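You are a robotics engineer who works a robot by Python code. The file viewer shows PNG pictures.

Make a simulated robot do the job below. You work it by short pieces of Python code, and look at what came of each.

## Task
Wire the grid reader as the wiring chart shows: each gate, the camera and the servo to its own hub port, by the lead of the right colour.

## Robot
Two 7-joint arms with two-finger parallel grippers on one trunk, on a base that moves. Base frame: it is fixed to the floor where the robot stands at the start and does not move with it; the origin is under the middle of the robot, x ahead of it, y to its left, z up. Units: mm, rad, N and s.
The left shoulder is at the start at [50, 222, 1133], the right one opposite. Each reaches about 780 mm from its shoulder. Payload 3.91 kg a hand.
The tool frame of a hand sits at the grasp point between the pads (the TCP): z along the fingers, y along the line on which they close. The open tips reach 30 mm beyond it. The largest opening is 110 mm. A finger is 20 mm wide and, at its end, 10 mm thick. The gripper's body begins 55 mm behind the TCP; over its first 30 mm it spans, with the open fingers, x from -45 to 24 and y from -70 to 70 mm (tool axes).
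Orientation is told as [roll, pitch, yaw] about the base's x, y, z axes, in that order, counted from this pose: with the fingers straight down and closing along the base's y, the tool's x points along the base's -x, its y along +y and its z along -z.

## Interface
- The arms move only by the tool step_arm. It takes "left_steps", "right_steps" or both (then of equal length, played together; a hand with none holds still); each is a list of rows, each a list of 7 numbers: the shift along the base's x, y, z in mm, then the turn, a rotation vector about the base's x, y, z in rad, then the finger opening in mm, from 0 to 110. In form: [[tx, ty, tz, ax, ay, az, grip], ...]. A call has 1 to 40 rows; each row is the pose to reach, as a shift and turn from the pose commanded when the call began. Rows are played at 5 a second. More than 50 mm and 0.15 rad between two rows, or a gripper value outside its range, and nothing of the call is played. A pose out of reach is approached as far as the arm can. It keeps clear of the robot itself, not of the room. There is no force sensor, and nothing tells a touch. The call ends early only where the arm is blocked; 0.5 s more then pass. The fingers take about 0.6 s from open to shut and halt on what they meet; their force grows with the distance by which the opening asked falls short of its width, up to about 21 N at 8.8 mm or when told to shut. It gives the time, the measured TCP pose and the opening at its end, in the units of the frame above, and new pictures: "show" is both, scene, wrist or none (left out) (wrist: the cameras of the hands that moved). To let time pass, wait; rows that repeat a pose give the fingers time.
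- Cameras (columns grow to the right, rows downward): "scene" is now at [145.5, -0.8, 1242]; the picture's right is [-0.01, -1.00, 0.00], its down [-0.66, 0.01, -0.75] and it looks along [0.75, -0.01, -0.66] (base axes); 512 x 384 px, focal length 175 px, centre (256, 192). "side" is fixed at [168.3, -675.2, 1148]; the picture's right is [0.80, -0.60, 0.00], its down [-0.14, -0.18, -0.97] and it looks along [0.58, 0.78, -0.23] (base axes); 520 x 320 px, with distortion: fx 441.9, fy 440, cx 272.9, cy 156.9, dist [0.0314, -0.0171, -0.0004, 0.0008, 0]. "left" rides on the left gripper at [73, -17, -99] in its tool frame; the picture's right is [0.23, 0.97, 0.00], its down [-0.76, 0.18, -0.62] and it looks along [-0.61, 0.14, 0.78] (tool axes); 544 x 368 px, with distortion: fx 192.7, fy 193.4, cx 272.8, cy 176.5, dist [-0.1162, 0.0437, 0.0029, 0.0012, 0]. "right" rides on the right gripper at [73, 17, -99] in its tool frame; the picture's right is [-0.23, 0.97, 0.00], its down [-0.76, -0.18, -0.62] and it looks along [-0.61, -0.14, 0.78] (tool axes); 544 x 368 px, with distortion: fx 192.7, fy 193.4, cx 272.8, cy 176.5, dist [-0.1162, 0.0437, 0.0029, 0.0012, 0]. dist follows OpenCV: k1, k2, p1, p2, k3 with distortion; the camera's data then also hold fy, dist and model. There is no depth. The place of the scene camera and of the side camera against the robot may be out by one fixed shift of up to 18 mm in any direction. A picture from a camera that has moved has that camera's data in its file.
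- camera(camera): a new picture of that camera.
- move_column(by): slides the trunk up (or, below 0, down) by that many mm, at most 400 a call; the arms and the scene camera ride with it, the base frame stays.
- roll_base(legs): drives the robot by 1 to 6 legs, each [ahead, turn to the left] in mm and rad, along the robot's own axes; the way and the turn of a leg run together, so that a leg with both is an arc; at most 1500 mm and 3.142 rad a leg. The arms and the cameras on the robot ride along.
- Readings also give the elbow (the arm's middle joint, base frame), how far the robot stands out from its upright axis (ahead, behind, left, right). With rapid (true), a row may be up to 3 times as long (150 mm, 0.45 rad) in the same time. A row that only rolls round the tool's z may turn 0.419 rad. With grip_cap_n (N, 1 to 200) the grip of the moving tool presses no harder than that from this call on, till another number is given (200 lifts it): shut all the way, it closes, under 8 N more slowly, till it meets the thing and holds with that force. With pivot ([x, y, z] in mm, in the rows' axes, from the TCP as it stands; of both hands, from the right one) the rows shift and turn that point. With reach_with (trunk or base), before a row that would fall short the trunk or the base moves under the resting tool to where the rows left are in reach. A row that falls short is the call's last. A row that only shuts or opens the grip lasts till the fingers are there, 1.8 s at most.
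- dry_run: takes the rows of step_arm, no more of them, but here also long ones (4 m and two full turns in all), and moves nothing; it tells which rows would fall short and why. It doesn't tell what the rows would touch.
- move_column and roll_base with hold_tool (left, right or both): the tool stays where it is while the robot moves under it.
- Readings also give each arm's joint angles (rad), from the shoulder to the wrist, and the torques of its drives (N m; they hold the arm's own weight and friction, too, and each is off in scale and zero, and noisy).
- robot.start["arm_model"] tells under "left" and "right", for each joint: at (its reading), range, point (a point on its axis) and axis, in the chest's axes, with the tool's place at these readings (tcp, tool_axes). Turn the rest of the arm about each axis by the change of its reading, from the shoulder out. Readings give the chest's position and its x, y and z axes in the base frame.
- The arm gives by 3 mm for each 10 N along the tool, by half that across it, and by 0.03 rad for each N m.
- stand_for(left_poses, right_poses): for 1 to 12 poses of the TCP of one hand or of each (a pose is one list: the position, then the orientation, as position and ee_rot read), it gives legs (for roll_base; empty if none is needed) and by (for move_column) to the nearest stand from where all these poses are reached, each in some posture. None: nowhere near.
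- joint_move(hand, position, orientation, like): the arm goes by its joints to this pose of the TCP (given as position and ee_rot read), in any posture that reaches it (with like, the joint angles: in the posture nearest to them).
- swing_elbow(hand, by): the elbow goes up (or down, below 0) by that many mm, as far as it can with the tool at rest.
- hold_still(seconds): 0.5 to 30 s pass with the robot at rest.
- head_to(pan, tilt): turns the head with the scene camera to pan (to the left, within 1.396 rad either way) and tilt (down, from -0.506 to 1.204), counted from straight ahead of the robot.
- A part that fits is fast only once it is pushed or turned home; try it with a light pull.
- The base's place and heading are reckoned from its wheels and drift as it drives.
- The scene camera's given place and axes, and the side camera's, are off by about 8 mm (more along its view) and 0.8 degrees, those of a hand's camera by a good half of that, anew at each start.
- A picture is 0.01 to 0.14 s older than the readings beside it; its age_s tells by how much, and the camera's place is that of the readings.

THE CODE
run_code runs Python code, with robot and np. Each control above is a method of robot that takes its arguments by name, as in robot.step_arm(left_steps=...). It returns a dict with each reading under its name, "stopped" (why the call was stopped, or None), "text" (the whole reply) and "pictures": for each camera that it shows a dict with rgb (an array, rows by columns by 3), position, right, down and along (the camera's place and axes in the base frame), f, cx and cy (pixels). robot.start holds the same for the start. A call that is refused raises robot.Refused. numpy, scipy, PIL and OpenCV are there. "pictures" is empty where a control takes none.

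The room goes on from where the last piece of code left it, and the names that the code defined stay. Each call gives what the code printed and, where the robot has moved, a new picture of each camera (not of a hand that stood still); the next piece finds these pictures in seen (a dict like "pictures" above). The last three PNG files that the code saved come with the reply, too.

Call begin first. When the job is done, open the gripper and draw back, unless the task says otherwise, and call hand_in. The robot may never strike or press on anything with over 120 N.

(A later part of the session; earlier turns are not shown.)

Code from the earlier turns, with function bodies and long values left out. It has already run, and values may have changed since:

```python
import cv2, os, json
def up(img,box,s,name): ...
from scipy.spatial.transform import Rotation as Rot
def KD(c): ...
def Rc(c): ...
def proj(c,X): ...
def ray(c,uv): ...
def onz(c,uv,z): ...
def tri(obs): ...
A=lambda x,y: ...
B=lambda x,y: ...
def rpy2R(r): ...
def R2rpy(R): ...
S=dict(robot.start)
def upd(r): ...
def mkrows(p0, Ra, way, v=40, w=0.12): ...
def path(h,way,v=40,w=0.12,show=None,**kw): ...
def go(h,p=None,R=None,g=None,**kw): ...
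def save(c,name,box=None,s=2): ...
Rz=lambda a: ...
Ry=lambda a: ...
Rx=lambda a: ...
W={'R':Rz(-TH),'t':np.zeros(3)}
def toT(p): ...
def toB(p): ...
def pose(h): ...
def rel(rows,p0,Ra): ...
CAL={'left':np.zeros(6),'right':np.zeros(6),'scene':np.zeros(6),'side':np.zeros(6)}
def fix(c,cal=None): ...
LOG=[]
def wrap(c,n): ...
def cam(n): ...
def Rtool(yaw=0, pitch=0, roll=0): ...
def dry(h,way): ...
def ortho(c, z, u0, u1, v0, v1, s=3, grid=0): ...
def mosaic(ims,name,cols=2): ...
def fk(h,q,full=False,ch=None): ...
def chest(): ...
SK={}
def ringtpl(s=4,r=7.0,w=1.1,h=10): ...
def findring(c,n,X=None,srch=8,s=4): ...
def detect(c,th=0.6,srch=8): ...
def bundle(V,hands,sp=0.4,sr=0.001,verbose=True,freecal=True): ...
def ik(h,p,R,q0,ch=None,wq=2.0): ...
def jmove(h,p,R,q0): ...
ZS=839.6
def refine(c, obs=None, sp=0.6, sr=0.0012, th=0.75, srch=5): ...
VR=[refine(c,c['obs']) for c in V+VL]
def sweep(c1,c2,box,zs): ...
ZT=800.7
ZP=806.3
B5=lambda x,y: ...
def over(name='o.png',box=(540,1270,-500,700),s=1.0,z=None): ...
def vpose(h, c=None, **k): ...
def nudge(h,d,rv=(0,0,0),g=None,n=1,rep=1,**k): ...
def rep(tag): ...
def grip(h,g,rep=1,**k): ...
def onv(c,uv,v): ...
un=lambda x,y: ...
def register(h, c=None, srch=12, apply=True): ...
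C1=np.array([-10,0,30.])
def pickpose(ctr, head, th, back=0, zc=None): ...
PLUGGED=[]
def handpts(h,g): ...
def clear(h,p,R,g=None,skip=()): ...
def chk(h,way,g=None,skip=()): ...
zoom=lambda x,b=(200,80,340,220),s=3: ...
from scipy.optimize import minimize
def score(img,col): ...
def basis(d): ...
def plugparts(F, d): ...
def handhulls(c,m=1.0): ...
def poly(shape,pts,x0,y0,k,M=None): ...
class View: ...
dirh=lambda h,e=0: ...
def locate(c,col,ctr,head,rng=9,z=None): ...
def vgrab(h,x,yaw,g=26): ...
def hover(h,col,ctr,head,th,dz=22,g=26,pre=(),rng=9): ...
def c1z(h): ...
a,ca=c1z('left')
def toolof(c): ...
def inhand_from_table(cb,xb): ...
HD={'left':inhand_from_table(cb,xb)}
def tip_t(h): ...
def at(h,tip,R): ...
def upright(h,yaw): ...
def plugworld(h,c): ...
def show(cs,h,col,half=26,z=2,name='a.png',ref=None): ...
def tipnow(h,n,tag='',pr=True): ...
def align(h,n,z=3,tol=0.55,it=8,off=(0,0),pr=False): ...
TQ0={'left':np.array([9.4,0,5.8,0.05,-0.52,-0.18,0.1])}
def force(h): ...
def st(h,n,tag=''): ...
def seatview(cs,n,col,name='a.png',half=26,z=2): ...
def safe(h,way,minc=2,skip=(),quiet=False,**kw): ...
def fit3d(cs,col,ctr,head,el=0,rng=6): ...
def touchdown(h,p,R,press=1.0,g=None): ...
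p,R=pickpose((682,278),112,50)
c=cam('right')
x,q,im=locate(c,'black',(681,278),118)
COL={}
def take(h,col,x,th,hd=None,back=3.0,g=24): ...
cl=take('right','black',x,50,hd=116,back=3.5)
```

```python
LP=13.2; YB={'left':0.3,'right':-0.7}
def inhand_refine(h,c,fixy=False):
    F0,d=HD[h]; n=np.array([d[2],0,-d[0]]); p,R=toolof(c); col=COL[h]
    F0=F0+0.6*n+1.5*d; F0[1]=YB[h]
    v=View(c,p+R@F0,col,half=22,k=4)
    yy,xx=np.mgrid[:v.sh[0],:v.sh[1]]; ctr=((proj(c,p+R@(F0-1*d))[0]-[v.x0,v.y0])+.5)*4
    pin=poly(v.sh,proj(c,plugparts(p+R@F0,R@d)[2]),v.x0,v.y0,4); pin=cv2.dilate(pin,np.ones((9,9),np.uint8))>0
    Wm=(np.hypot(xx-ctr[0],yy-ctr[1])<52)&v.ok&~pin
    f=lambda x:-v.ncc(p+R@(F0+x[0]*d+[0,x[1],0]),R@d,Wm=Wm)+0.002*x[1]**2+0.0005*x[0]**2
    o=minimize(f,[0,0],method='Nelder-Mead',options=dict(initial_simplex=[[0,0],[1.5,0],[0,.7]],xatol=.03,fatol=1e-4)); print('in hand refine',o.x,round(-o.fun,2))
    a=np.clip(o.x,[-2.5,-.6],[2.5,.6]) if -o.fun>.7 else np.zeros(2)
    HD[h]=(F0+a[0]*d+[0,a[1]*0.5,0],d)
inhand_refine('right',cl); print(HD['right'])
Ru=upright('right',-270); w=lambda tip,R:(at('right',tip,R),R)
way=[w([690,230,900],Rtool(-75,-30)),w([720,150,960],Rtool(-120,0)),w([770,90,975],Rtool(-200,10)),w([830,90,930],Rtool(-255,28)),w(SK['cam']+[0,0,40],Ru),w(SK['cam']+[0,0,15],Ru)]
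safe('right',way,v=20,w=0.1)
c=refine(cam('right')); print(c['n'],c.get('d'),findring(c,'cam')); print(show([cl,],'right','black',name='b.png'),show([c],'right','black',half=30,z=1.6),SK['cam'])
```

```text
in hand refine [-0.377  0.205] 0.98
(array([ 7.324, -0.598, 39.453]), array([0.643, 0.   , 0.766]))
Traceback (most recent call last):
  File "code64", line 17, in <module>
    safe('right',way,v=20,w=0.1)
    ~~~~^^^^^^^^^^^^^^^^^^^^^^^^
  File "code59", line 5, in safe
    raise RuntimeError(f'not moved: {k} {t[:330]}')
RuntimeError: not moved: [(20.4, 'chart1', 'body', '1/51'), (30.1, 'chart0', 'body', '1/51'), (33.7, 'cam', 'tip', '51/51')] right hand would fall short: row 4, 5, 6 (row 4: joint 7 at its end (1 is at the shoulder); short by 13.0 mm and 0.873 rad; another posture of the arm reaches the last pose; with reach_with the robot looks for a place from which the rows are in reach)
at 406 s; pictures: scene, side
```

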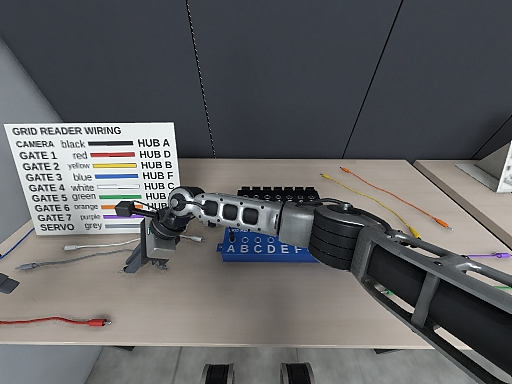

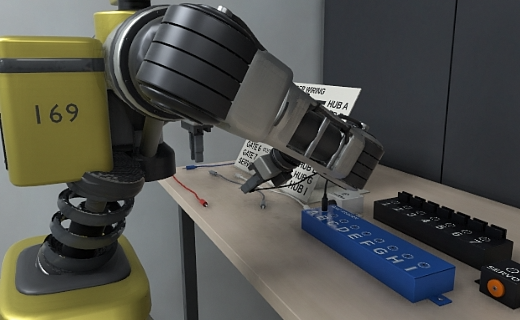

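```python
for n in('cam','1','4','7','servo'):
  for yaw in(-240,-255,-270):
    R=upright('right',yaw); p=at('right',SK[n]+[0,0,-13],R); out=[]
    for j1 in(1.1,1.5):
        q,e=ik('right',p,R,[j1,.3,-1.4,1.2,-1.5,1.1,2.3]); out.append((round(e),np.round(q,1).tolist(),round(fk('right',q,True)[2][3][2])))
    print(n,yaw,out)
for yaw in(-240,-255,-270):
    Ru=upright('right',yaw)
    way=[w([690,200,900],Rtool(-75,-30)),w([700,100,960],Rtool(-120,0)),w([770,20,975],Rtool(-180,0)),w([830,20,960],Rtool(-230,15)),w([850,60,920],Rtool(yaw,30)),w(SK['cam']+[0,0,40],Ru),w(SK['cam']+[0,0,-13],Ru)]
    print(yaw,chk('right',way),dry('right',way)['text'][:200])
```

```text
cam -240 [(0, [1.3, -0.2, -1.3, 0.6, -1.3, 1.4, 1.6], 1050), (0, [1.3, -0.1, -1.3, 0.6, -1.3, 1.4, 1.6], 1053)]
cam -255 [(0, [1.2, 0.0, -1.3, 1.0, -1.4, 1.2, 2.1], 1032), (0, [1.2, 0.1, -1.4, 1.0, -1.3, 1.2, 2.1], 1040)]
cam -270 [(0, [1.2, 0.2, -1.4, 1.2, -1.6, 1.0, 2.5], 1026), (0, [1.3, 0.2, -1.5, 1.2, -1.5, 0.9, 2.5], 1041)]
1 -240 [(11, [1.4, -0.2, -1.2, 0.1, -1.3, 1.6, 1.3], 1076), (11, [1.4, -0.2, -1.2, 0.1, -1.3, 1.6, 1.3], 1076)]
1 -255 [(0, [1.3, 0.1, -1.2, 0.7, -1.3, 1.3, 1.8], 1044), (0, [1.3, 0.1, -1.3, 0.7, -1.3, 1.3, 1.8], 1048)]
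1 -270 [(0, [1.2, 0.3, -1.3, 1.0, -1.4, 1.1, 2.2], 1032), (0, [1.2, 0.3, -1.4, 1.0, -1.3, 1.1, 2.2], 1042)]
4 -240 [(0, [1.3, 0.1, -1.2, 0.4, -1.3, 1.7, 1.3], 1062), (0, [1.3, 0.1, -1.3, 0.4, -1.3, 1.7, 1.3], 1063)]
4 -255 [(0, [1.2, 0.4, -1.2, 0.9, -1.3, 1.4, 1.7], 1040), (0, [1.2, 0.4, -1.3, 0.9, -1.2, 1.4, 1.7], 1046)]
4 -270 [(0, [1.2, 0.5, -1.2, 1.2, -1.3, 1.2, 2.0], 1032), (0, [1.2, 0.5, -1.3, 1.2, -1.3, 1.2, 2.0], 1043)]
7 -240 [(0, [1.3, 0.3, -1.2, 0.3, -1.3, 1.8, 1.1], 1067), (0, [1.3, 0.3, -1.2, 0.3, -1.3, 1.8, 1.1], 1068)]
7 -255 [(0, [1.2, 0.5, -1.2, 0.8, -1.2, 1.5, 1.5], 1046), (0, [1.2, 0.6, -1.2, 0.8, -1.2, 1.5, 1.5], 1052)]
7 -270 [(0, [1.1, 0.7, -1.2, 1.1, -1.2, 1.3, 1.8], 1038), (0, [1.2, 0.7, -1.3, 1.1, -1.2, 1.3, 1.8], 1049)]
servo -240 [(0, [1.2, 0.7, -1.2, 0.9, -1.2, 1.8, 1.2], 1051), (0, [1.2, 0.7, -1.3, 0.9, -1.2, 1.7, 1.2], 1059)]
servo -255 [(0, [1.1, 0.9, -1.1, 1.1, -1.2, 1.6, 1.5], 1048), (0, [1.2, 0.9, -1.3, 1.1, -1.1, 1.5, 1.4], 1059)]
servo -270 [(0, [1.0, 1.0, -1.1, 1.3, -1.1, 1.3, 1.7], 1051), (0, [1.1, 1.0, -1.3, 1.3, -1.1, 1.3, 1.7], 1066)]
-240 [(5.7, 'cam', 'tip', '53/53'), (15.3, 'flags', 'camera', '53/53'), (19.7, 'chart1', 'body', '1/53')] every row is in reach
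-255 [(5.7, 'cam', 'tip', '55/55'), (19.7, 'chart1', 'body', '1/55'), (28.6, 'chart0', 'body', '1/55')] right hand would fall short: row 5, 6, 7 (row 5: joint 7 at its end (1 is at the shoulder); short by 10.0 mm and 1.047 rad; another posture of the arm reaches the last pose; with reach_with the robot 
-270 [(5.7, 'cam', 'tip', '57/57'), (19.7, 'chart1', 'body', '1/57'), (28.6, 'chart0', 'body', '1/57')] right hand would fall short: row 5, 6, 7 (row 5: joint 7 at its end (1 is at the shoulder); short by 6.0 mm and 0.663 rad; another posture of the arm reaches the last pose; with reach_with the robot l
at 406 s; pictures: scene, side
```

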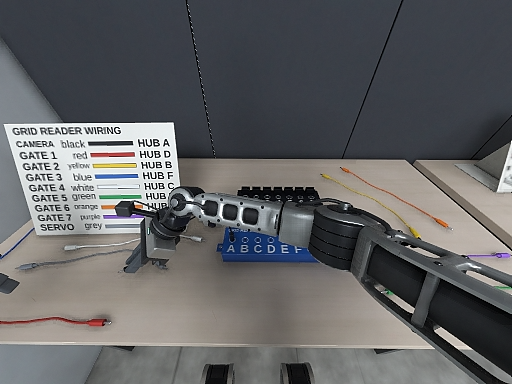

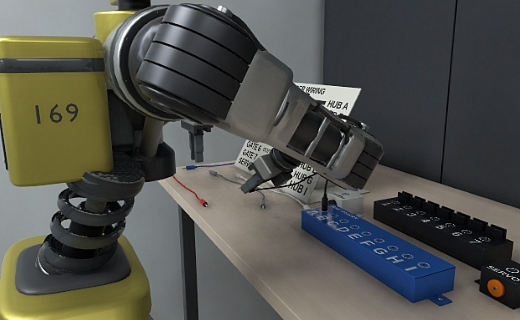

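```python
Ru=upright('right',-268)
safe('right',[w([690,200,900],Rtool(-75,-30)),w([700,110,960],Rtool(-120,0)),w([770,60,975],Rtool(-180,0))],v=20,w=0.1)
safe('right',[w([830,60,960],Rtool(-230,15)),w([850,90,920],Rtool(-262,30)),w(SK['cam']+[0,0,40],Ru),w(SK['cam']+[0,0,15],Ru)],v=20,w=0.1)
c=refine(cam('right')); print(c['n'],c.get('d'),findring(c,'cam')); print(show([c],'right','black',half=30,z=1.6),SK['cam'])
```

```text
right [ 1.84  0.04 -1.61  1.48 -1.3   1.56  1.44] elbow z 1211.1 (19.7, 'chart1', 'body', '1/30')
right [ 1.43  0.16 -1.65  1.22 -1.22  0.86  2.42] elbow z 1090.7 (33.7, 'cam', 'tip', '23/23')
0 None (array([262.03 , 106.939]), 0.6733316779136658, array([853.512, 121.229, 839.6  ]))
(array([853.658, 118.23 , 852.548]), array([-0.003, -0.006, -1.   ])) [853.865 118.933 839.6  ]
at 417 s; pictures: scene, right, side, a.png
```

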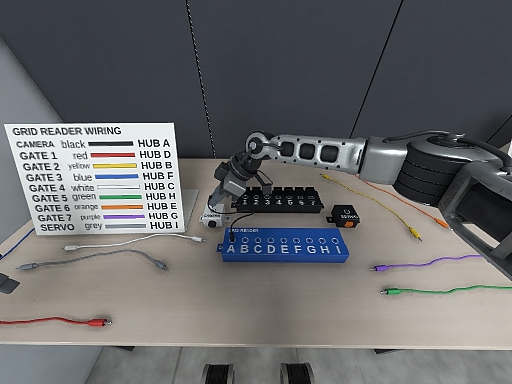

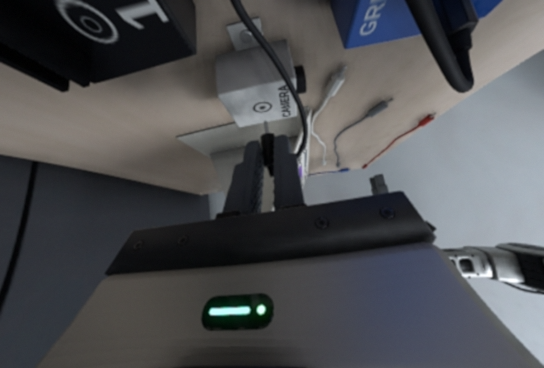

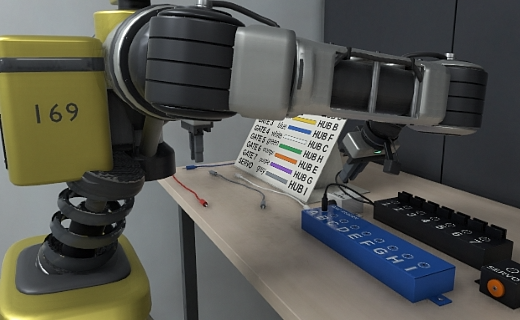

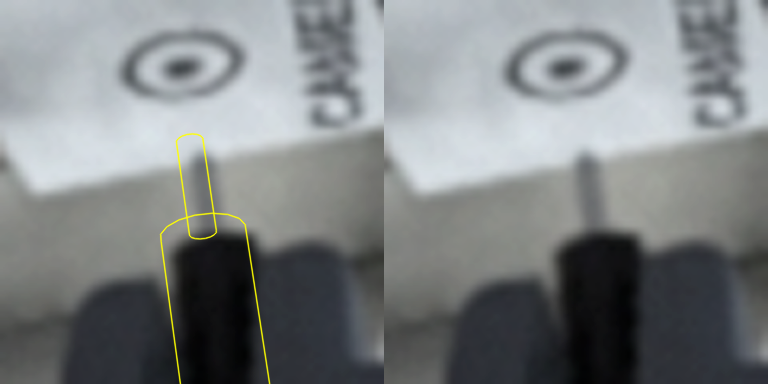

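```python
HE={}
for h in('left','right'):
    L=[c for c in LOG if c['name']==h]
    T=np.array([c['Rt'].T@(c['p_raw']-c['tcp']) for c in L]); Q=Rot.from_matrix(np.array([c['Rt'].T@c['R_raw'] for c in L])); Qm=Q.mean()
    print(h,len(L),T.mean(0),T.std(0),(Q*Qm.inv()).as_rotvec().std(0)); print(Qm.as_matrix().T)
    HE[h]=(T.mean(0),Qm.as_matrix())
HE['left']=(np.array([73,-17,-99.]),HE['left'][1]); HE['right']=(np.array([73,17,-99.]),HE['right'][1])
def toolof(c):
    h=c['name']; t,Q=HE[h]; cal=CAL[h]
    t=t+Q@cal[:3]; Q=Q@Rot.from_rotvec(cal[3:]).as_matrix()
    R=Rc(c)@Q.T; return c['position']-R@t,R
def handhulls(c,m=1.0):
    g=c['gap']; H=[]
    bx=lambda x0,x1,y0,y1,z0,z1:np.array([[x,y,z] for x in(x0,x1) for y in(y0,y1) for z in(z0,z1)])
    for s in(1,-1):
        H+= [bx(-10-m,10+m,s*(g/2-m),s*(g/2+10+m),0,30+m),bx(-10-m,10+m,s*(g/2-m),s*(g/2+17+m),-50,3)]
    H.append(bx(-30,25,-60,60,-70,-54))
    p,R=toolof(c); return [proj(c,h@R.T+p) for h in H]
def vpose(h,c=None,**k):
    c=refine(c or cam(h),**k); return (*toolof(c),c)
# replay the earlier small-step test with the corrected tool pose
i0=[c['id'] for c in LOG if c['name']=='left' and abs(c['tcp'][1]+44)<4 and abs(c['tcp'][2]-895)<12 and c['gap']>100]
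P_=np.array([toolof(refine(LOG[i]))[0] for i in i0]); print((P_-P_[0]).round(1).tolist())
```

```text
left 89 [ 73.199 -17.363 -98.141] [0.79  0.741 0.895] [0.002 0.002 0.001]
[[ 0.227  0.974  0.001]
 [-0.761  0.178 -0.623]
 [-0.607  0.141  0.782]]
right 59 [ 73.224  16.905 -98.966] [0.775 0.879 0.921] [0.002 0.001 0.001]
[[-0.227  0.974  0.   ]
 [-0.762 -0.177 -0.623]
 [-0.607 -0.142  0.782]]
[[0.0, 0.0, 0.0], [-0.1, 0.3, -0.0], [0.7, 0.6, -0.1], [0.8, 0.6, -0.0], [0.8, 0.6, -0.0], [0.8, 0.6, -0.0], [1.0, 1.5, -0.9], [0.8, 2.5, -1.1], [0.9, 1.7, -1.0], [0.8, 1.6, -1.1], [0.8, 1.5, -3.2], [-0.1, 1.6, -0.8], [2.3, 1.6, -0.8], [0.4, 1.7, -0.7], [0.4, 1.7, -0.7], [0.4, 1.6, -0.7], [0.1, 1.6, 11.3], [0.2, 0.9, -0.6], [0.3, 1.1, -0.5], [0.1, 1.1, 11.2], [0.4, 1.4, -0.9], [0.5, 1.4, -0.6], [0.9, 1.3, 11.4], [0.2, 1.3, -0.8], [0.4, 1.4, -0.8], [0.2, 1.3, 11.0], [0.3, 1.2, 9.0], [0.2, 1.2, 7.7], [0.3, 1.3, 5.5], [0.1, 1.3, 3.4], [0.2, 1.4, 1.3], [0.3, 1.4, -1.1]]
at 417 s; pictures: none, as the robot has not moved
```

```python
cb=fix(LOG[cl['id']-2]); pv,Rv=toolof(cb); z1=(pv+Rv@C1)[2]; print(cb['gap'],z1)
print('left contact',[(lambda pr:(pr[0]+pr[1]@C1).round(1))(toolof(refine(LOG[i]))) for i in range(ca['id']-3,ca['id']+1)])
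xb,q,imb=locate(cb,'black',(686,280),117,4.5); print(xb,q)
HD['right']=inhand_from_table(cb,xb); YB={'left':0.,'right':0.}
inhand_refine('right',fix(cl)); print(HD['right'])
# the camera module's socket from the calibrated views
ob=[]
for cc in VR:
    r_=findring(cc,'cam')
    if r_ and r_[1]>0.65: ob.append((cc,r_[0])); 
print(len(ob),tri(ob)); print(np.array([onz(a,b,ZS)[0] for a,b in ob]).round(1))
print(show([c],'right','black',half=30,z=1.6),SK['cam'])
```

```text
24.4 801.2900098819725
left contact [array([651.9, -39.4, 807.4]), array([650.9, -38.5, 800. ]), array([651.3, -38.5, 799.3]), array([652. , -38.4, 799.2])]
[686.544 279.475 116.998] 0.66
raw in hand [ 4.393 -1.922 39.409] [ 0.641 -0.012  0.767]
in hand refine [-0.617  0.127] 0.98
(array([ 5.419,  0.063, 39.702]), array([0.641, 0.   , 0.767]))
14 (array([854.43 , 119.507, 839.72 ]), [array([ 0.2, -0. ]), array([ 0., -0.]), array([ 0., -0.]), array([ 0.1, -0.1]), array([0.3, 0.2]), array([ 0.2, -0. ]), array([-0.5,  0.3]), array([0.1, 0.2]), array([-0.3, -0.1]), array([-0. ,  0.2]), array([0.3, 0. ]), array([-0.3, -0.1]), array([-0.2, -0.4]), array([-0.1, -0. ])])
[[854.4 120.  839.6]
 [854.4 119.7 839.6]
 [854.4 119.7 839.6]
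 [854.4 119.8 839.6]
 [854.9 119.3 839.6]
 [854.5 119.9 839.6]
 [854.3 120.  839.6]
 [854.2 119.3 839.6]
 [854.5 119.9 839.6]
 [854.2 119.6 839.6]
 [854.8 119.4 839.6]
 [854.4 119.3 839.6]
 [854.2 119.2 839.6]
 [854.6 119.5 839.6]]
(array([851.939, 120.323, 855.011]), array([-0.005, -0.003, -1.   ])) [853.865 118.933 839.6  ]
at 417 s; pictures: a.png
```

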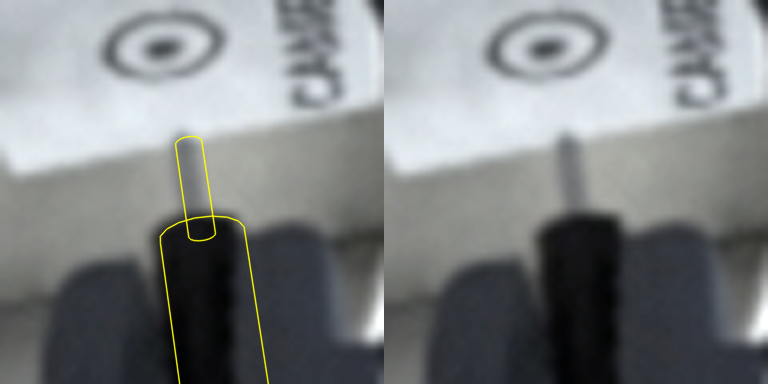

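```python
SK['cam']=np.array([854.45,119.6,ZS])
def detect(c,th=0.6,srch=8):
    o={}
    for n in SK:
        if n in PLUGGED: continue
        r=findring(fix(c),n,srch=srch)
        if r and r[1]>(th-0.14 if n=='cam' else th): o[n]=r[0]
    return o
def tipnow(h,n,tag='',pr=False,low=False):
    c=cam(h); o=detect(c,0.75,4)
    if low: o.pop(n,None)
    c=refine(c,o) if o else dict(c,n=0); F,d=plugworld(h,c); e=F+LP*d-SK[n]
    if pr: print(tag,e.round(1),'tilt',np.degrees(d[:2]).round(1),'n',c['n'])
    return e,c
def enter(h,n,off=(0,0)):
    tq=[]; off=np.array([off[0],off[1],0.])
    for zt in(8,8,4,4,4,4):
        e,c=tipnow(h,n); tq.append(S[h+'_joint torques']); r=e-off-[0,0,zt]
        if zt==4 and np.hypot(*r[:2])<0.4 and abs(r[2])<1: break
        d=plugworld(h,c)[1]; rv=np.cross(d,[0,0,-1.])
        if np.linalg.norm(rv)>0.012: nudge(h,-r,rv,n=2,pivot=[float(a) for a in W['R'].T@(toolof(c)[1]@tip_t(h))])
        else: nudge(h,-r,n=2)
    TQ0[h]=np.mean(tq[1:],0); print('aligned',e.round(1),'n',c['n']); c0=c
    nudge(h,[-r[0],-r[1],-e[2]-2.3],n=3); e,c=tipnow(h,n,low=True); f=force(h); print('touch',e.round(1),f.round(1))
    R=toolof(c)[1]; a=-R[:,2]*[1,1,0]; a/=np.linalg.norm(a); b=np.cross([0,0,1],a); prev=np.zeros(3); ok=e[2]<-1.2 and f[2]<4.5
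    for s,t in[(0.9,0),(-0.9,0),(0,.8),(0,-.8),(1.8,0),(1.2,.8),(1.2,-.8),(-1.2,-.8),(-1.2,.8),(-1.8,0),(0,0)]:
        if ok: break
        q=s*a+t*b; nudge(h,q-prev,n=2); prev=q; e2,c=tipnow(h,n,low=True); f=force(h); print('search',s,t,e2.round(1),f.round(1))
        ok=e2[2]<min(e[2]-1.1,-1.2) and f[2]<5
    ims=[]
    for cc in(c0,c):
        F,d=plugworld(h,cc); v=View(cc,F+8*d,COL[h],half=20,k=4); ims+=[v.draw(F,d,1.8)]
    ims.append(np.clip(cv2.resize(v.rgb,None,fx=1.8,fy=1.8)*min(2.5,130/v.rgb.mean()),0,255).astype(np.uint8)); mosaic(ims,'b.png',3)
    return ok
def home(h,n,fmax=23):
    e,c=tipnow(h,n,low=True); log=[]; over_=0
    for k in range(14):
        nudge(h,[0,0,-2.5],n=2); e,c=tipnow(h,n,low=True); f=force(h); log.append((round(float(e[2]),1),round(float(f[2]))))
        if np.hypot(*f[:2])>9: print('side load',f.round(1))
        if f[2]>fmax or e[2]<-LP-3: break
    print('push',log,'xy',e[:2].round(1),f.round(1)); z=e[2]; log=[]
    if z>-LP+2: return False
    nudge(h,[0,0,min(6,0.3*f[2])],n=2)
    for k in range(7):
        e,c=tipnow(h,n,low=True); f=force(h); log.append((round(float(e[2]),1),round(float(f[2]))))
        if f[2]<-2.5 or e[2]>z+2: break
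        nudge(h,[0,0,1.2])
    print('pull',log)
    nudge(h,[0,0,-4.5],n=2); e,c=tipnow(h,n,low=True); f=force(h); print('reseat',e.round(1),f.round(1))
    nudge(h,[0,0,max(0,0.3*f[2]-0.5)]); return e[2]<z+1.2
def release(h,n,g=21,back=30,side=15):
    col=COL[h]; grip(h,g); PLUGGED.append(n); HD.pop(h)
    p,R=pose(h); z=R[:,2]; a=-z*[1,1,0]; a/=np.linalg.norm(a)
    nudge(h,-z*back+a*side,n=4); c=refine(cam(h))
    seatview([c],n,col,'c.png',half=24,z=1.7); return c
ok=enter('right','cam'); print(ok)
```

```text
aligned [0.8 1.  2.4] n 2
touch [-1.  -1.2  1. ] [0.3 0.7 1.1]
search 0.9 0 [-1.9 -1.8  1.6] [0.3 2.5 1.8]
search -0.9 0 [-1.9 -1.9  1.5] [0.4 1.3 3.6]
search 0 0.8 [-1.9 -1.8  1.5] [-0.4  3.   2.4]
search 0 -0.8 [-0.5 -0.9 -0. ] [1.5 2.1 2.8]
search 1.8 0 [-0.8 -0.9  0.1] [1.4 4.9 1.1]
search 1.2 0.8 [-2.  -1.8  1.6] [-0.3  3.1  2.3]
search 1.2 -0.8 [-1.3 -1.3  0.8] [2.  3.7 1.7]
search -1.2 -0.8 [-1.7 -1.   0.5] [1.8 1.3 2.5]
search -1.2 0.8 [-0.4  0.3 -1.3] [-0.3  0.9  1.1]
True
at 427 s; pictures: scene, right, side, b.png
```

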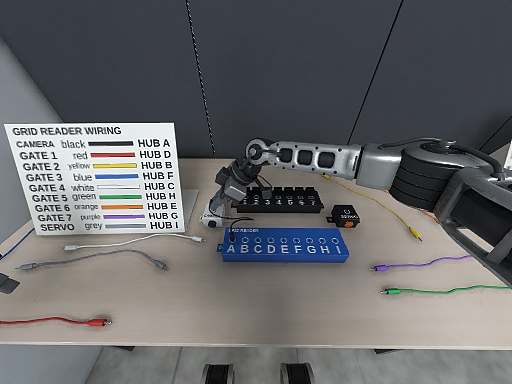

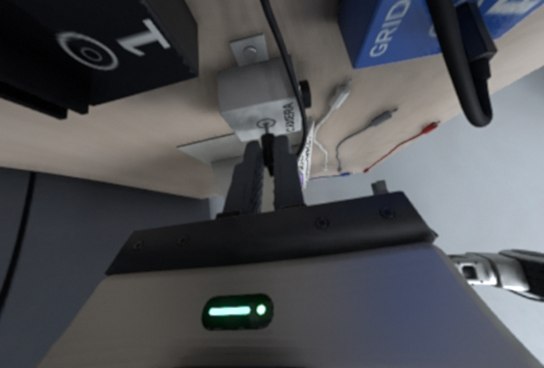

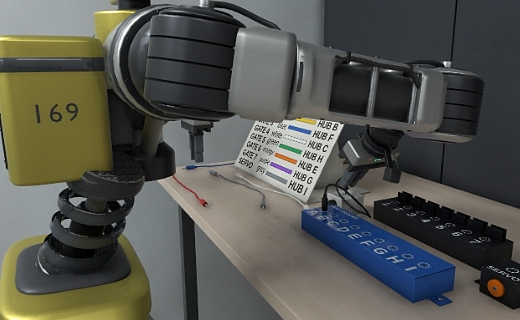

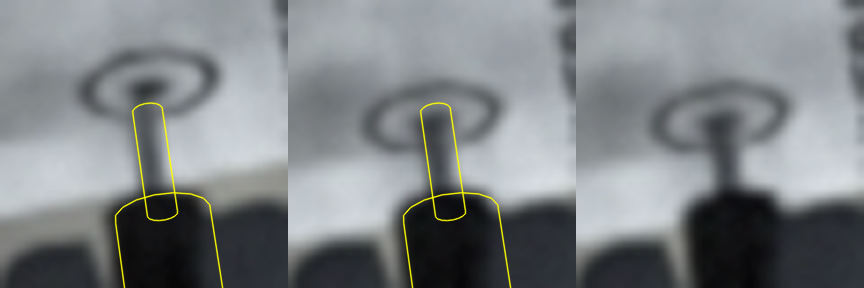

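```python
nudge('right',[-0.3,-0.6,-2]); e,f,c=st('right','cam','in?')
if f[2]<6:
    ok=home('right','cam'); print(ok)
c=cam('right'); show([c],'right','black',half=22,z=1.8)
```

```text
in? [-1.2 -0.2 -0.7] F [-0.1  2.6  0.7] 11.1
push [(-3.5, 3), (-5.1, 3), (-6.8, 4), (-7.2, 8), (-8.1, 10), (-12.0, 11), (-12.2, 12), (-12.3, 17), (-12.1, 20), (-12.6, 24)] xy [-0.4  0.8] [-3.1 -2.  24.4]
pull [(-12.8, 15), (-12.9, 14), (-12.5, 10), (-13.6, 8), (-13.6, 6), (-12.9, 4), (-12.1, 2)]
reseat [ -1.5   0.2 -12.1] [-0.1  1.5  6.7]
True
at 438 s; pictures: scene, right, side, a.png
```

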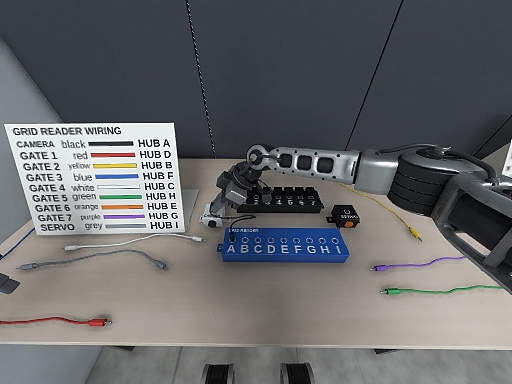

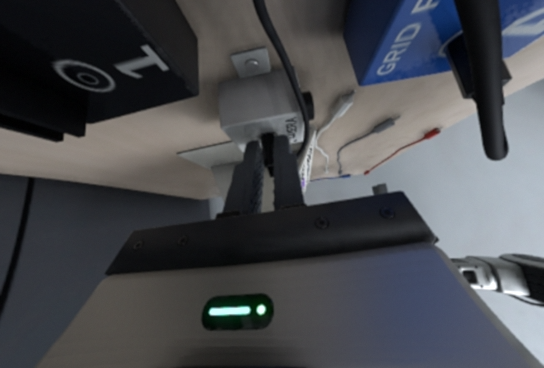

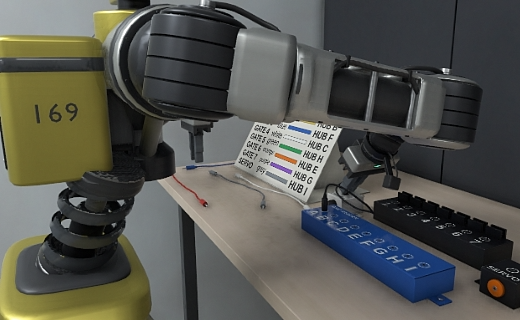

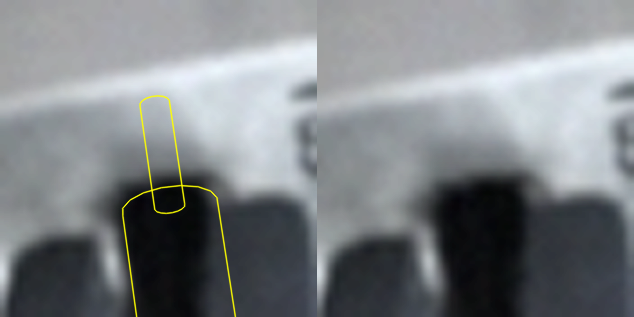

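```python
def pulltest(h,n):
    log=[]; f=force(h); up_=0
    for k in range(9):
        if f[2]<-2.5: break
        s=float(np.clip(0.3*(f[2]+3.5),1.0,5)); nudge(h,[0,0,s],n=2); up_+=s; e,c=tipnow(h,n,low=True); f=force(h); log.append((round(float(e[2]),1),round(float(f[2]))))
    print('pull',log); z=e[2]
    nudge(h,[0,0,-6],n=3); e,c=tipnow(h,n,low=True); f=force(h); print('reseat',e.round(1),f.round(1))
    nudge(h,[0,0,max(0,0.4*f[2])]); return z<-LP+2.5
print(pulltest('right','cam'))
c=release('right','cam')
p,R=pose('right'); safe('right',[(p+[0,-30,50],R),([800,-120,1000],Rtool(-200,5))],v=20)
```

```text
pull [(-12.8, 2), (-12.8, -3)]
reseat [ -1.1   0.5 -12.4] [-0.   0.7  9.6]
True
right [ 1.78  0.55 -1.67  1.66 -1.3   1.58  1.45] elbow z 1186.2 (35.4, 'plugcam', 'tip', '1/18')
at 445 s; pictures: scene, right, side, c.png
```

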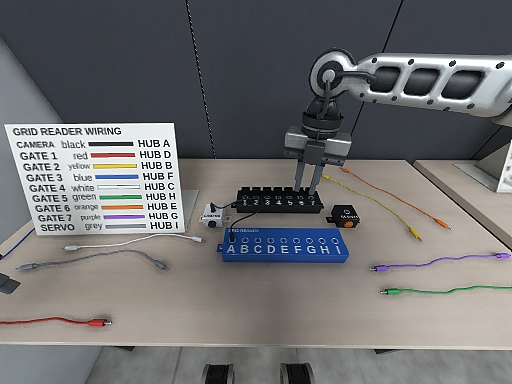

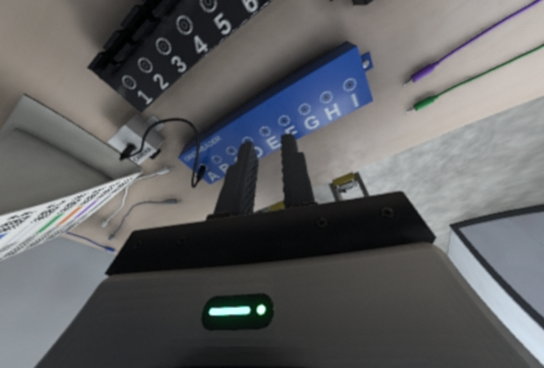

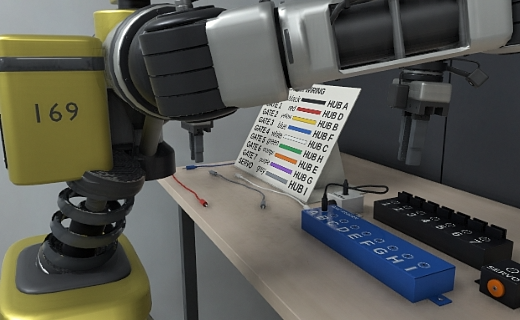

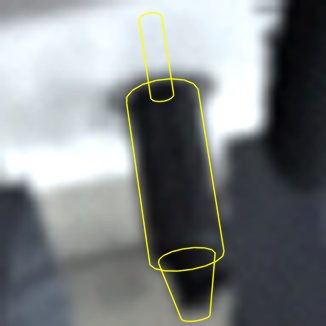

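```python
def pose(h): return toT(S[h+'_position']), W['R']@rpy2R(S[h+'_ee_rot'])
RP=([760,-380,980],Rtool(-120,0),24)
safe('right',[RP])
for th in(55,50,45):
    p,R=pickpose((589,310),-90,th,back=3)
    print(th,dry('left',[([610,420,890],Rtool(60,-15)),(p+[0,0,45],R),(p,R),(p+[10,-200,15],R),(p+[10,-450,15],R)])['text'][:250])
```

```text
right [ 1.71  1.32 -1.61  1.87 -1.51  1.66 -0.49] elbow z 1146.7 (117.0, 'servo', 'tip', '13/18')
55 every row is in reach
50 every row is in reach
45 every row is in reach
at 448 s; pictures: scene, right, side
```

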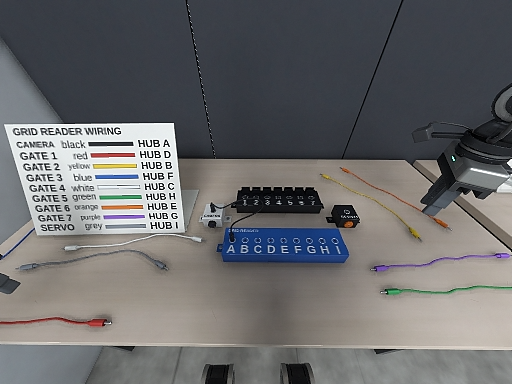

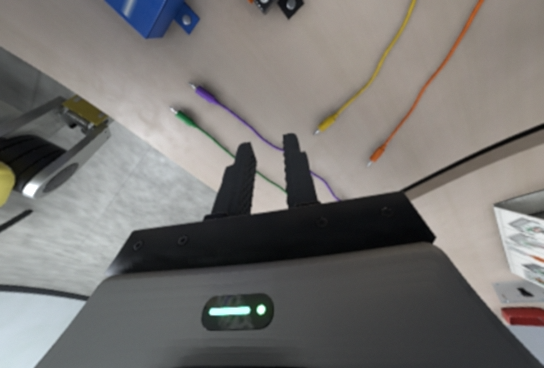

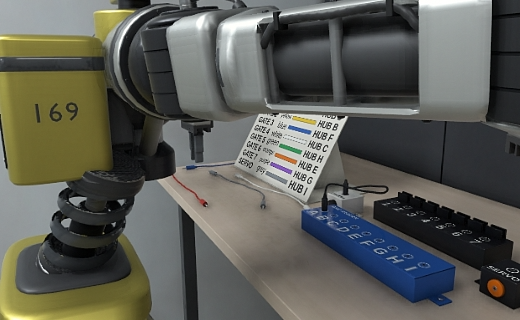

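```python
def take(h,col,x,th,hd=None,back=3.0,g=24,minc=1):
    fixhd=hd is not None; hd=hd if fixhd else x[2]
    p,R=pickpose(x[:2],hd,th,back=back,zc=ZT-1.2)
    safe(h,[(p+[0,0,22],R,g),(p+[0,0,14],R,g)],v=12,minc=minc)
    k=clear(h,p+[0,0,1],R,g)
    if k[0][0]<minc: raise RuntimeError('too close %s'%k)
    c=refine(cam(h)); x2,q,im=locate(c,col,x[:2],x[2],4.5); pv,Rv=toolof(c); print('again',x2,q,c['n'])
    if not(q>0.5 and np.hypot(*(x2[:2]-x[:2]))<10 and abs(x2[2]-x[2])<20):
        mosaic([im],'a.png',1); raise RuntimeError('plug not where it was')
    x=x2; p,R=pickpose(x[:2],hd,th,back=back,zc=ZT-1.2); d=p+R@C1-(pv+Rv@C1)
    nudge(h,[d[0],d[1],-2],n=2); nudge(h,[0,0,d[2]+2-0.5],n=4)
    cb=refine(cam(h)); pv,Rv=toolof(cb); z1=(pv+Rv@C1)[2]
    if z1>800.3: nudge(h,[0,0,-1.5]); cb=refine(cam(h)); pv,Rv=toolof(cb); z1=(pv+Rv@C1)[2]
    if abs(z1-799.6)<1.6 and cb['n']<3: cb['position']=cb['position']+[0,0,0.5*(799.6-z1)]
    xb,q,imb=locate(cb,col,x[:2],x[2],4.5); print('C1 z',round(z1,1),xb,q)
    grip(h,0); ca=cam(h); print('gap',S[h+'_finger_gap'])
    HD[h]=inhand_from_table(cb,xb); COL[h]=col
    nudge(h,[0,0,20],n=3); cl=cam(h); inhand_refine(h,cl)
    F,d=plugworld(h,cl); v=View(cl,F-5*d,col,half=32,k=3)
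    mosaic([cv2.resize(imb,(300,300)),v.draw(F,d,300/v.sh[0])],'a.png',2); print('front face ahead of finger corner',round((HD[h][0]-[10,0,30])@HD[h][1],1)); return cl
x=hover('left','red',(589,310),-90,55,pre=[([610,420,890],Rtool(60,-15),24)])
if x is not None: cl=take('left','red',x,55)
```

```text
[(18.2, 'table', 'finger', '24/24'), (130.9, 'chart1', 'body', '10/24'), (133.2, 'chart0', 'body', '15/24')] every row is in reach
off target left [-2.157 -0.115 -2.299] 0.008
time: 452.0
left_position: [633.5, 235.3, 846.8]
left_ee_rot: [0.008, 0.966, 1.417]
left_finger_gap: 25.4
left_joint angles: [1.667, 1.836, -2.274, 1.894, 2.419, -1.162, 1.152]
left_joint torques: [1.64, -1.52, 5.8, 0.75, 0.72, -0.33, 0.14]
left_elbow: [422.4, 440.6, 1114.7]
right_position: [688.7, -494.1, 982.5]
right_ee_rot: [0.003, 0.001, -2.256]
right_finger_gap: 23.9
right_joint angles: [1.749, 1.314, -1.648, 1.874, -1.503, 1.648, -0.482]
right_joint torques: [9.71, -0.69, 8.18, -0.63, 0.05, -0.05, 0.1]
right_elbow: [417.4, -589.0, 1145.9]
left joints allow a turn about the tool's z of: [
[1.667, 1.836, -2.274, 1.894, 2.419, -1.162, 1.152]
plug [588.02  308.656 -91.673] 0.92 rings 0
left [ 1.66  1.8  -2.29  1.88  2.42 -1.15  1.13] elbow z 1115.0 (30.0, 'table', 'finger', '2/2')
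again [587.731 309.085 -91.703] 0.93 0
C1 z 800.0 [586.872 308.187 -90.791] 0.91
gap 10.7
raw in hand [ 4.195 -0.288 38.819] [ 0.577 -0.014  0.817]
in hand refine [-1.017 -0.725] 0.95
front face ahead of finger corner 4.3
at 456 s; pictures: scene, left, side, a.png
```

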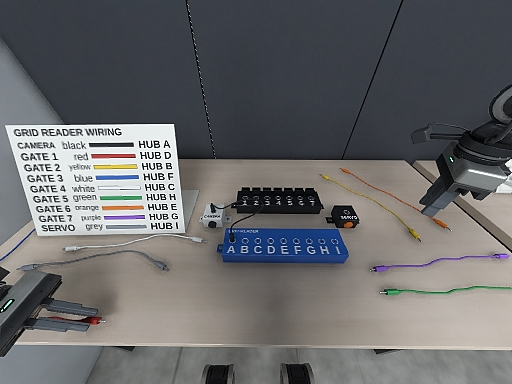

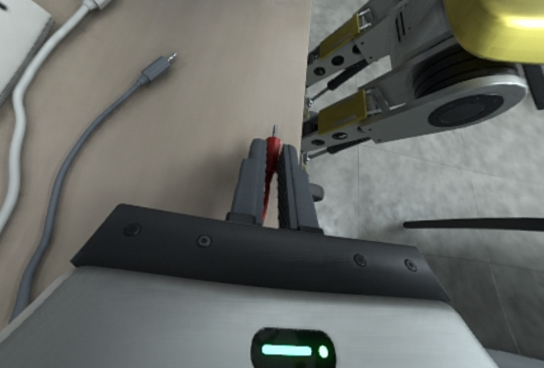

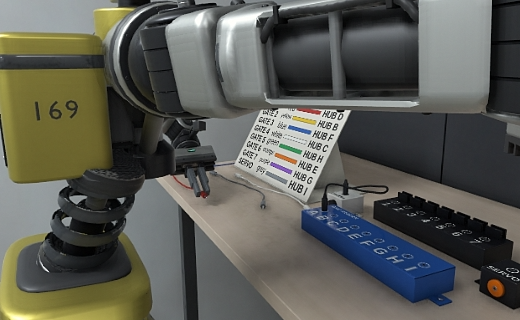

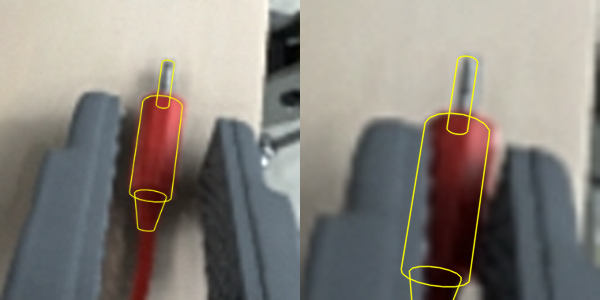

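```python
def W_(h): return lambda tip,R:(at(h,tip,R),R)
def tohub(n,v_end=None,u=600,yaw=0):
    w=W_('left'); Ru=upright('left',yaw); s=SK[n]
    if v_end is not None:
        R=Rtool(88,-50); safe('left',[w([u,min(v_end+150,plugworld('left',cam('left'))[0][1]-20),825],R),w([u,v_end,825],R)],v=25)
    F=plugworld('left',cam('left'))[0]
    safe('left',[w([F[0]+15,0.7*F[1]+0.3*s[1],850],Rtool(80,-20)),w([690,0.3*F[1]+0.7*s[1],870],Rtool(45,22)),w(s+[-28,0,28],Ru),w(s+[0,0,14],Ru)],v=18,w=0.1)
tohub('D',-165)
ok=enter('left','D'); print(ok)
```

```text
left [ 0.6   0.39 -1.31  2.15  0.82 -0.99  3.01] elbow z 899.8 (34.3, 'hub', 'body', '22/30')
left [ 1.67  0.07 -1.92  2.04  0.93 -1.5   2.09] elbow z 1156.2 (31.5, 'hub', 'tip', '28/28')
aligned [-0.2  0.3  4.2] n 8
touch [ 0.6 -0.8 -1.8] [-1.6  0.5  2.7]
True
at 474 s; pictures: scene, left, side, b.png
```

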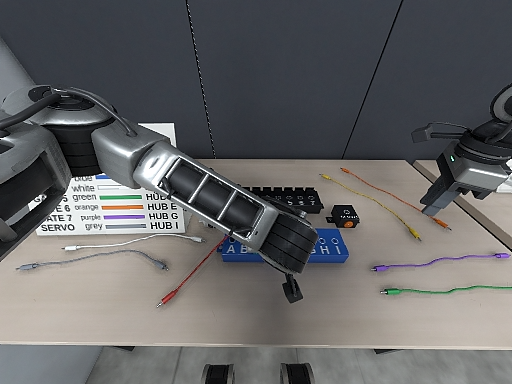

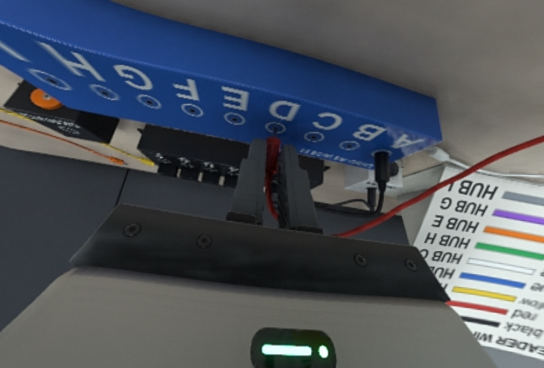

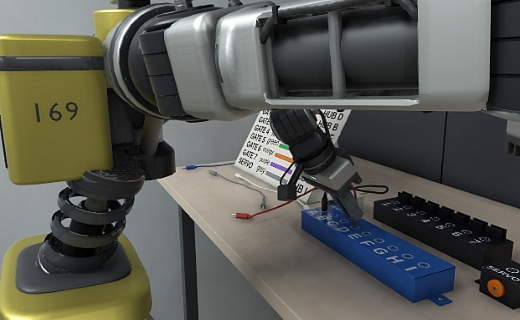

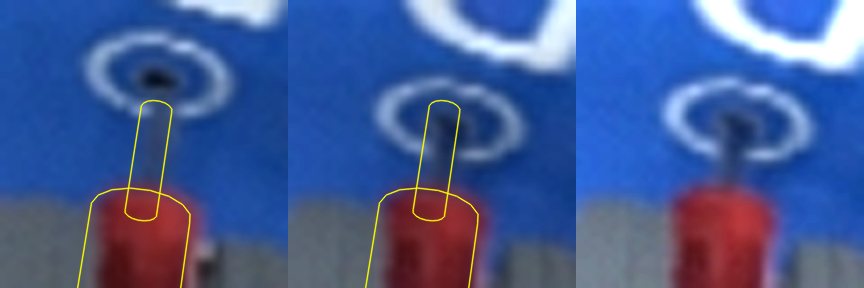

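```python
def home(h,n,fmax=22):
    log=[]
    for k in range(14):
        nudge(h,[0,0,-2.5],n=2); e,c=tipnow(h,n,low=True); f=force(h); log.append((round(float(e[2]),1),round(float(f[2]))))
        if f[2]>fmax or e[2]<-LP-3 or (e[2]>-3.5 and f[2]>9): break
    print('push',log,'xy',e[:2].round(1),f.round(1))
    if e[2]>-LP+2:
        nudge(h,[0,0,0.25*f[2]],n=2); return False
    return pulltest(h,n)
LPARK=([630,470,895],Rtool(0,0),24)
def leftpark():
    p,R=pose('left')
    safe('left',[([675,p[1],915],Rtool(0,8),24),([645,max(p[1],250),905],Rtool(0,0),24),LPARK],v=35)
ok=home('left','D'); print(ok)
if ok:
    release('left','D'); leftpark(); over('a.png',(540,980,-250,350),1.2)
```

```text
push [(-3.5, 5), (-6.5, 5), (-7.7, 8), (-8.6, 11), (-11.7, 10), (-13.0, 13), (-13.1, 16), (-13.3, 23)] xy [ 0.6 -0.8] [-2.3  2.7 22.5]
pull [(-13.7, 11), (-13.6, 0), (-13.6, -3)]
reseat [  0.5  -0.9 -13.7] [-4.   1.6 11. ]
True
left [ 1.62  1.85 -1.76  2.02  1.5  -1.46  0.17] elbow z 1121.0 (26.7, 'plugD', 'tip', '1/40')
at 496 s; pictures: scene, left, side, c.png, a.png
```

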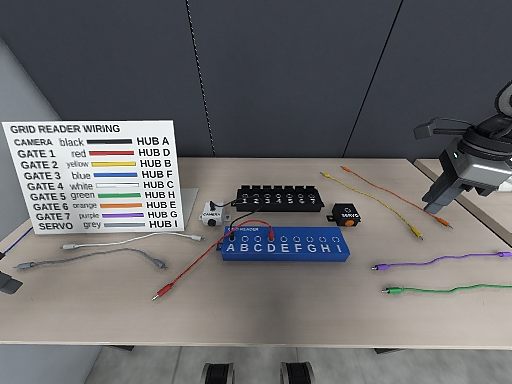

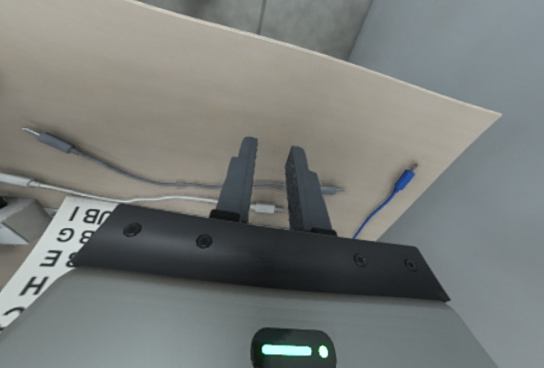

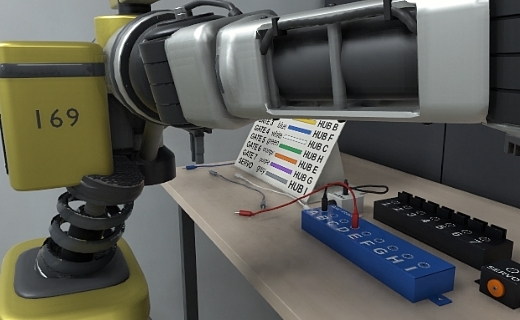

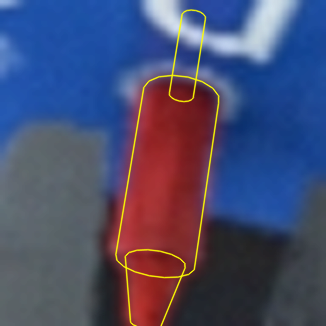

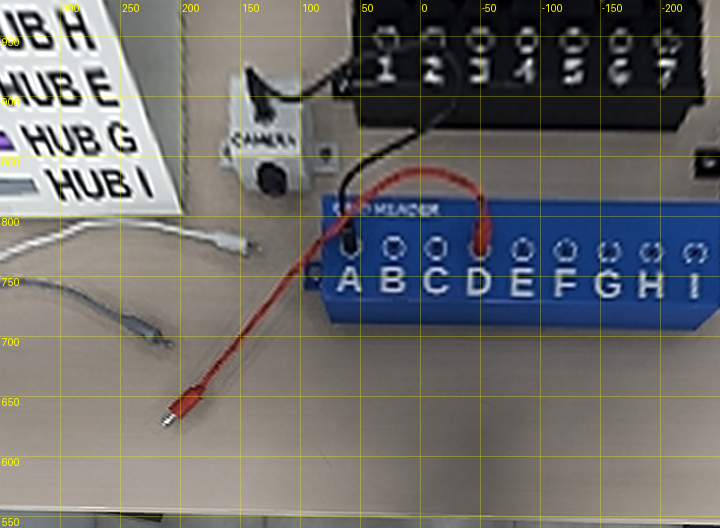

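```python
for hd,th in((130,50),(120,50),(120,45),(110,50)):
    p,R=pickpose((643,197),hd,th,back=3); print(hd,th,clear('right',p,R,24))
p,R=pickpose((643,197),112,48)
safe('right',[([680,-150,970],Rtool(-95,-20),40),([640,60,930],Rtool(-80,-45),40),(p+[0,0,35],R,40)],v=30)
c=refine(cam('right')); cl=cam('left')
x,F,d,q,ims=fit3d([c,cl],'red',(643,197),130); print(x,F,d,q); mosaic(ims,'a.png',2)
```

```text
130 50 [(6.2, 'plugA', 'wrist2'), (19.8, 'hub', 'body2'), (20.3, 'table', 'finger')]
120 50 [(3.5, 'plugA', 'wrist2'), (20.3, 'table', 'finger'), (21.4, 'hub', 'body2')]
120 45 [(19.0, 'plugA', 'wrist2'), (22.2, 'table', 'finger'), (32.3, 'hub', 'body')]
110 50 [(3.5, 'plugA', 'wrist2'), (20.3, 'table', 'finger'), (21.2, 'hub', 'body2')]
right [ 1.23  0.07 -1.66  1.63 -1.51  0.72 -0.56] elbow z 1025.5 (33.7, 'plugA', 'body', '37/42')
[643.277 195.082 136.432  -6.252] [633.914 203.988 806.267] [-0.72   0.685 -0.109] [0.91, 0.06]
at 500 s; pictures: scene, right, side, a.png
```

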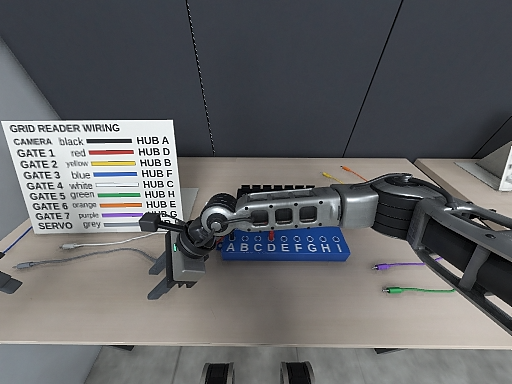

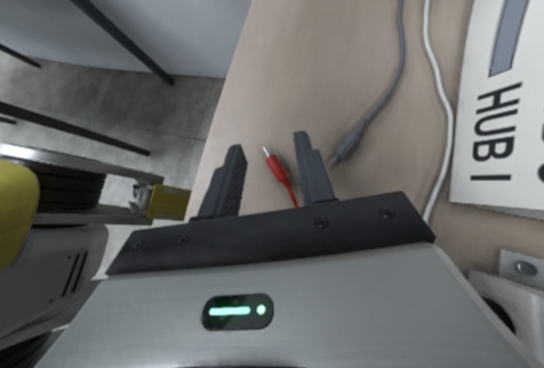

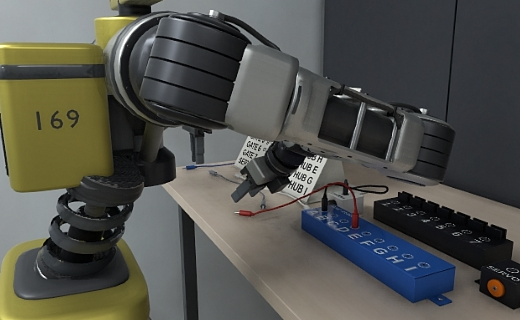

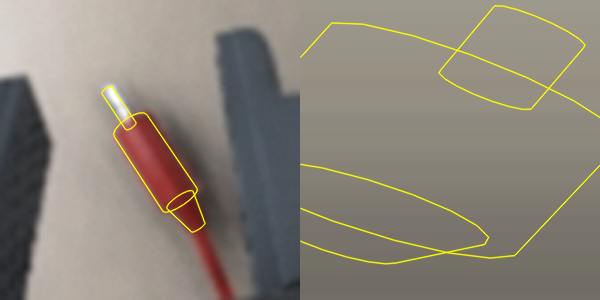

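```python
x,q,im=locate(c,'red',x[:2],x[2],4.5); print(x,q)
cl=take('right','red',x,47,hd=x[2]-4,back=4.0)
```

```text
[644.029 194.864 135.522] 0.93
right [ 1.15 -0.04 -1.58  1.34 -1.25  1.03 -1.14] elbow z 1005.2 (24.7, 'plugA', 'wrist2', '5/5')
again [644.011 194.216 135.069] 0.89 0
C1 z 800.8 [643.929 194.56  134.423] 0.87
gap 11.2
raw in hand [ 5.648  0.041 37.942] [ 0.678 -0.049  0.733]
in hand refine [-0.824  0.04 ] 0.99
front face ahead of finger corner 3.6
at 506 s; pictures: scene, right, side, a.png
```

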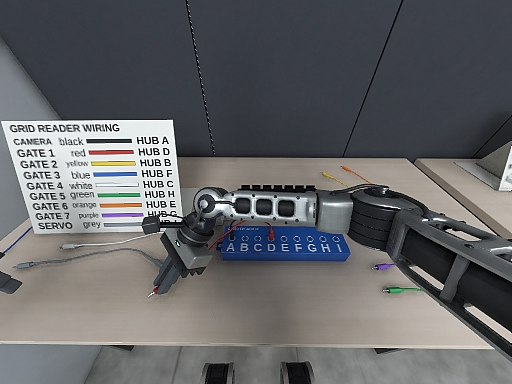

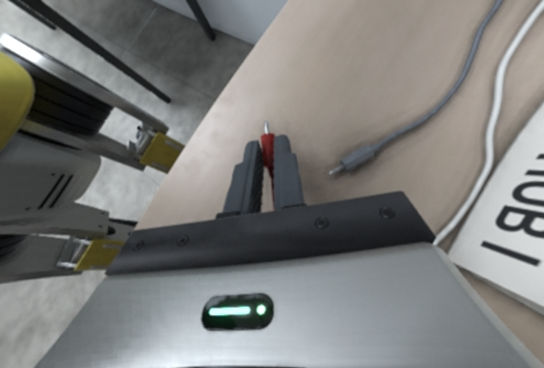

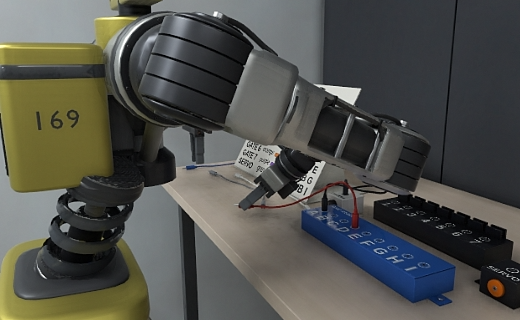

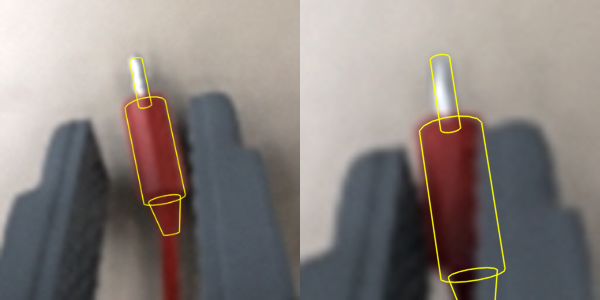

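```python
def togate(n,port,yaw=-270,vmax=110,zt=985):
    w=W_('right'); Ru=upright('right',yaw); s=SK[n]; hb=SK[port]; c=cam('right'); F=plugworld('right',c)[0]
    y0=np.degrees(R2rpy(toolof(c)[1])[2])
    vl=min(vmax,max(hb[1]+150,min(s[1]+70,hb[1]+190)))
    safe('right',[w([F[0]+15,F[1]-25,900],Rtool(y0-15,-32)),w([715,min(F[1]-45,vl+35),zt-15],Rtool(-115,-5)),w([795,vl,zt],Rtool(-180,8))],v=20,w=0.1)
    safe('right',[w([s[0]-25,min(vl,s[1]+65),zt-25],Rtool(-235,22)),w([s[0],s[1]+25,905],Rtool(yaw+3,38)),w(s+[0,0,30],Ru),w(s+[0,0,14],Ru)],v=20,w=0.1)
togate('1','D')
c=refine(cam('right')); print(c['n'],c.get('d')); print(show([c],'right','red',half=30,z=1.3),SK['1'])
```

```text
right [ 1.92 -0.2  -1.75  1.   -1.02  1.61  1.17] elbow z 1218.2 (44.6, 'hub', 'body', '1/30')
right [ 1.52  0.3  -1.8   1.08 -0.82  0.88  2.01] elbow z 1106.6 (16.0, 'flags', 'tip', '23/23')
4 [ 0.144 -0.079  0.116 -0.001 -0.001  0.001]
(array([914.179,  26.41 , 851.795]), array([ 0.005, -0.003, -1.   ])) [912.796  25.489 839.6  ]
at 517 s; pictures: scene, right, side, a.png
```

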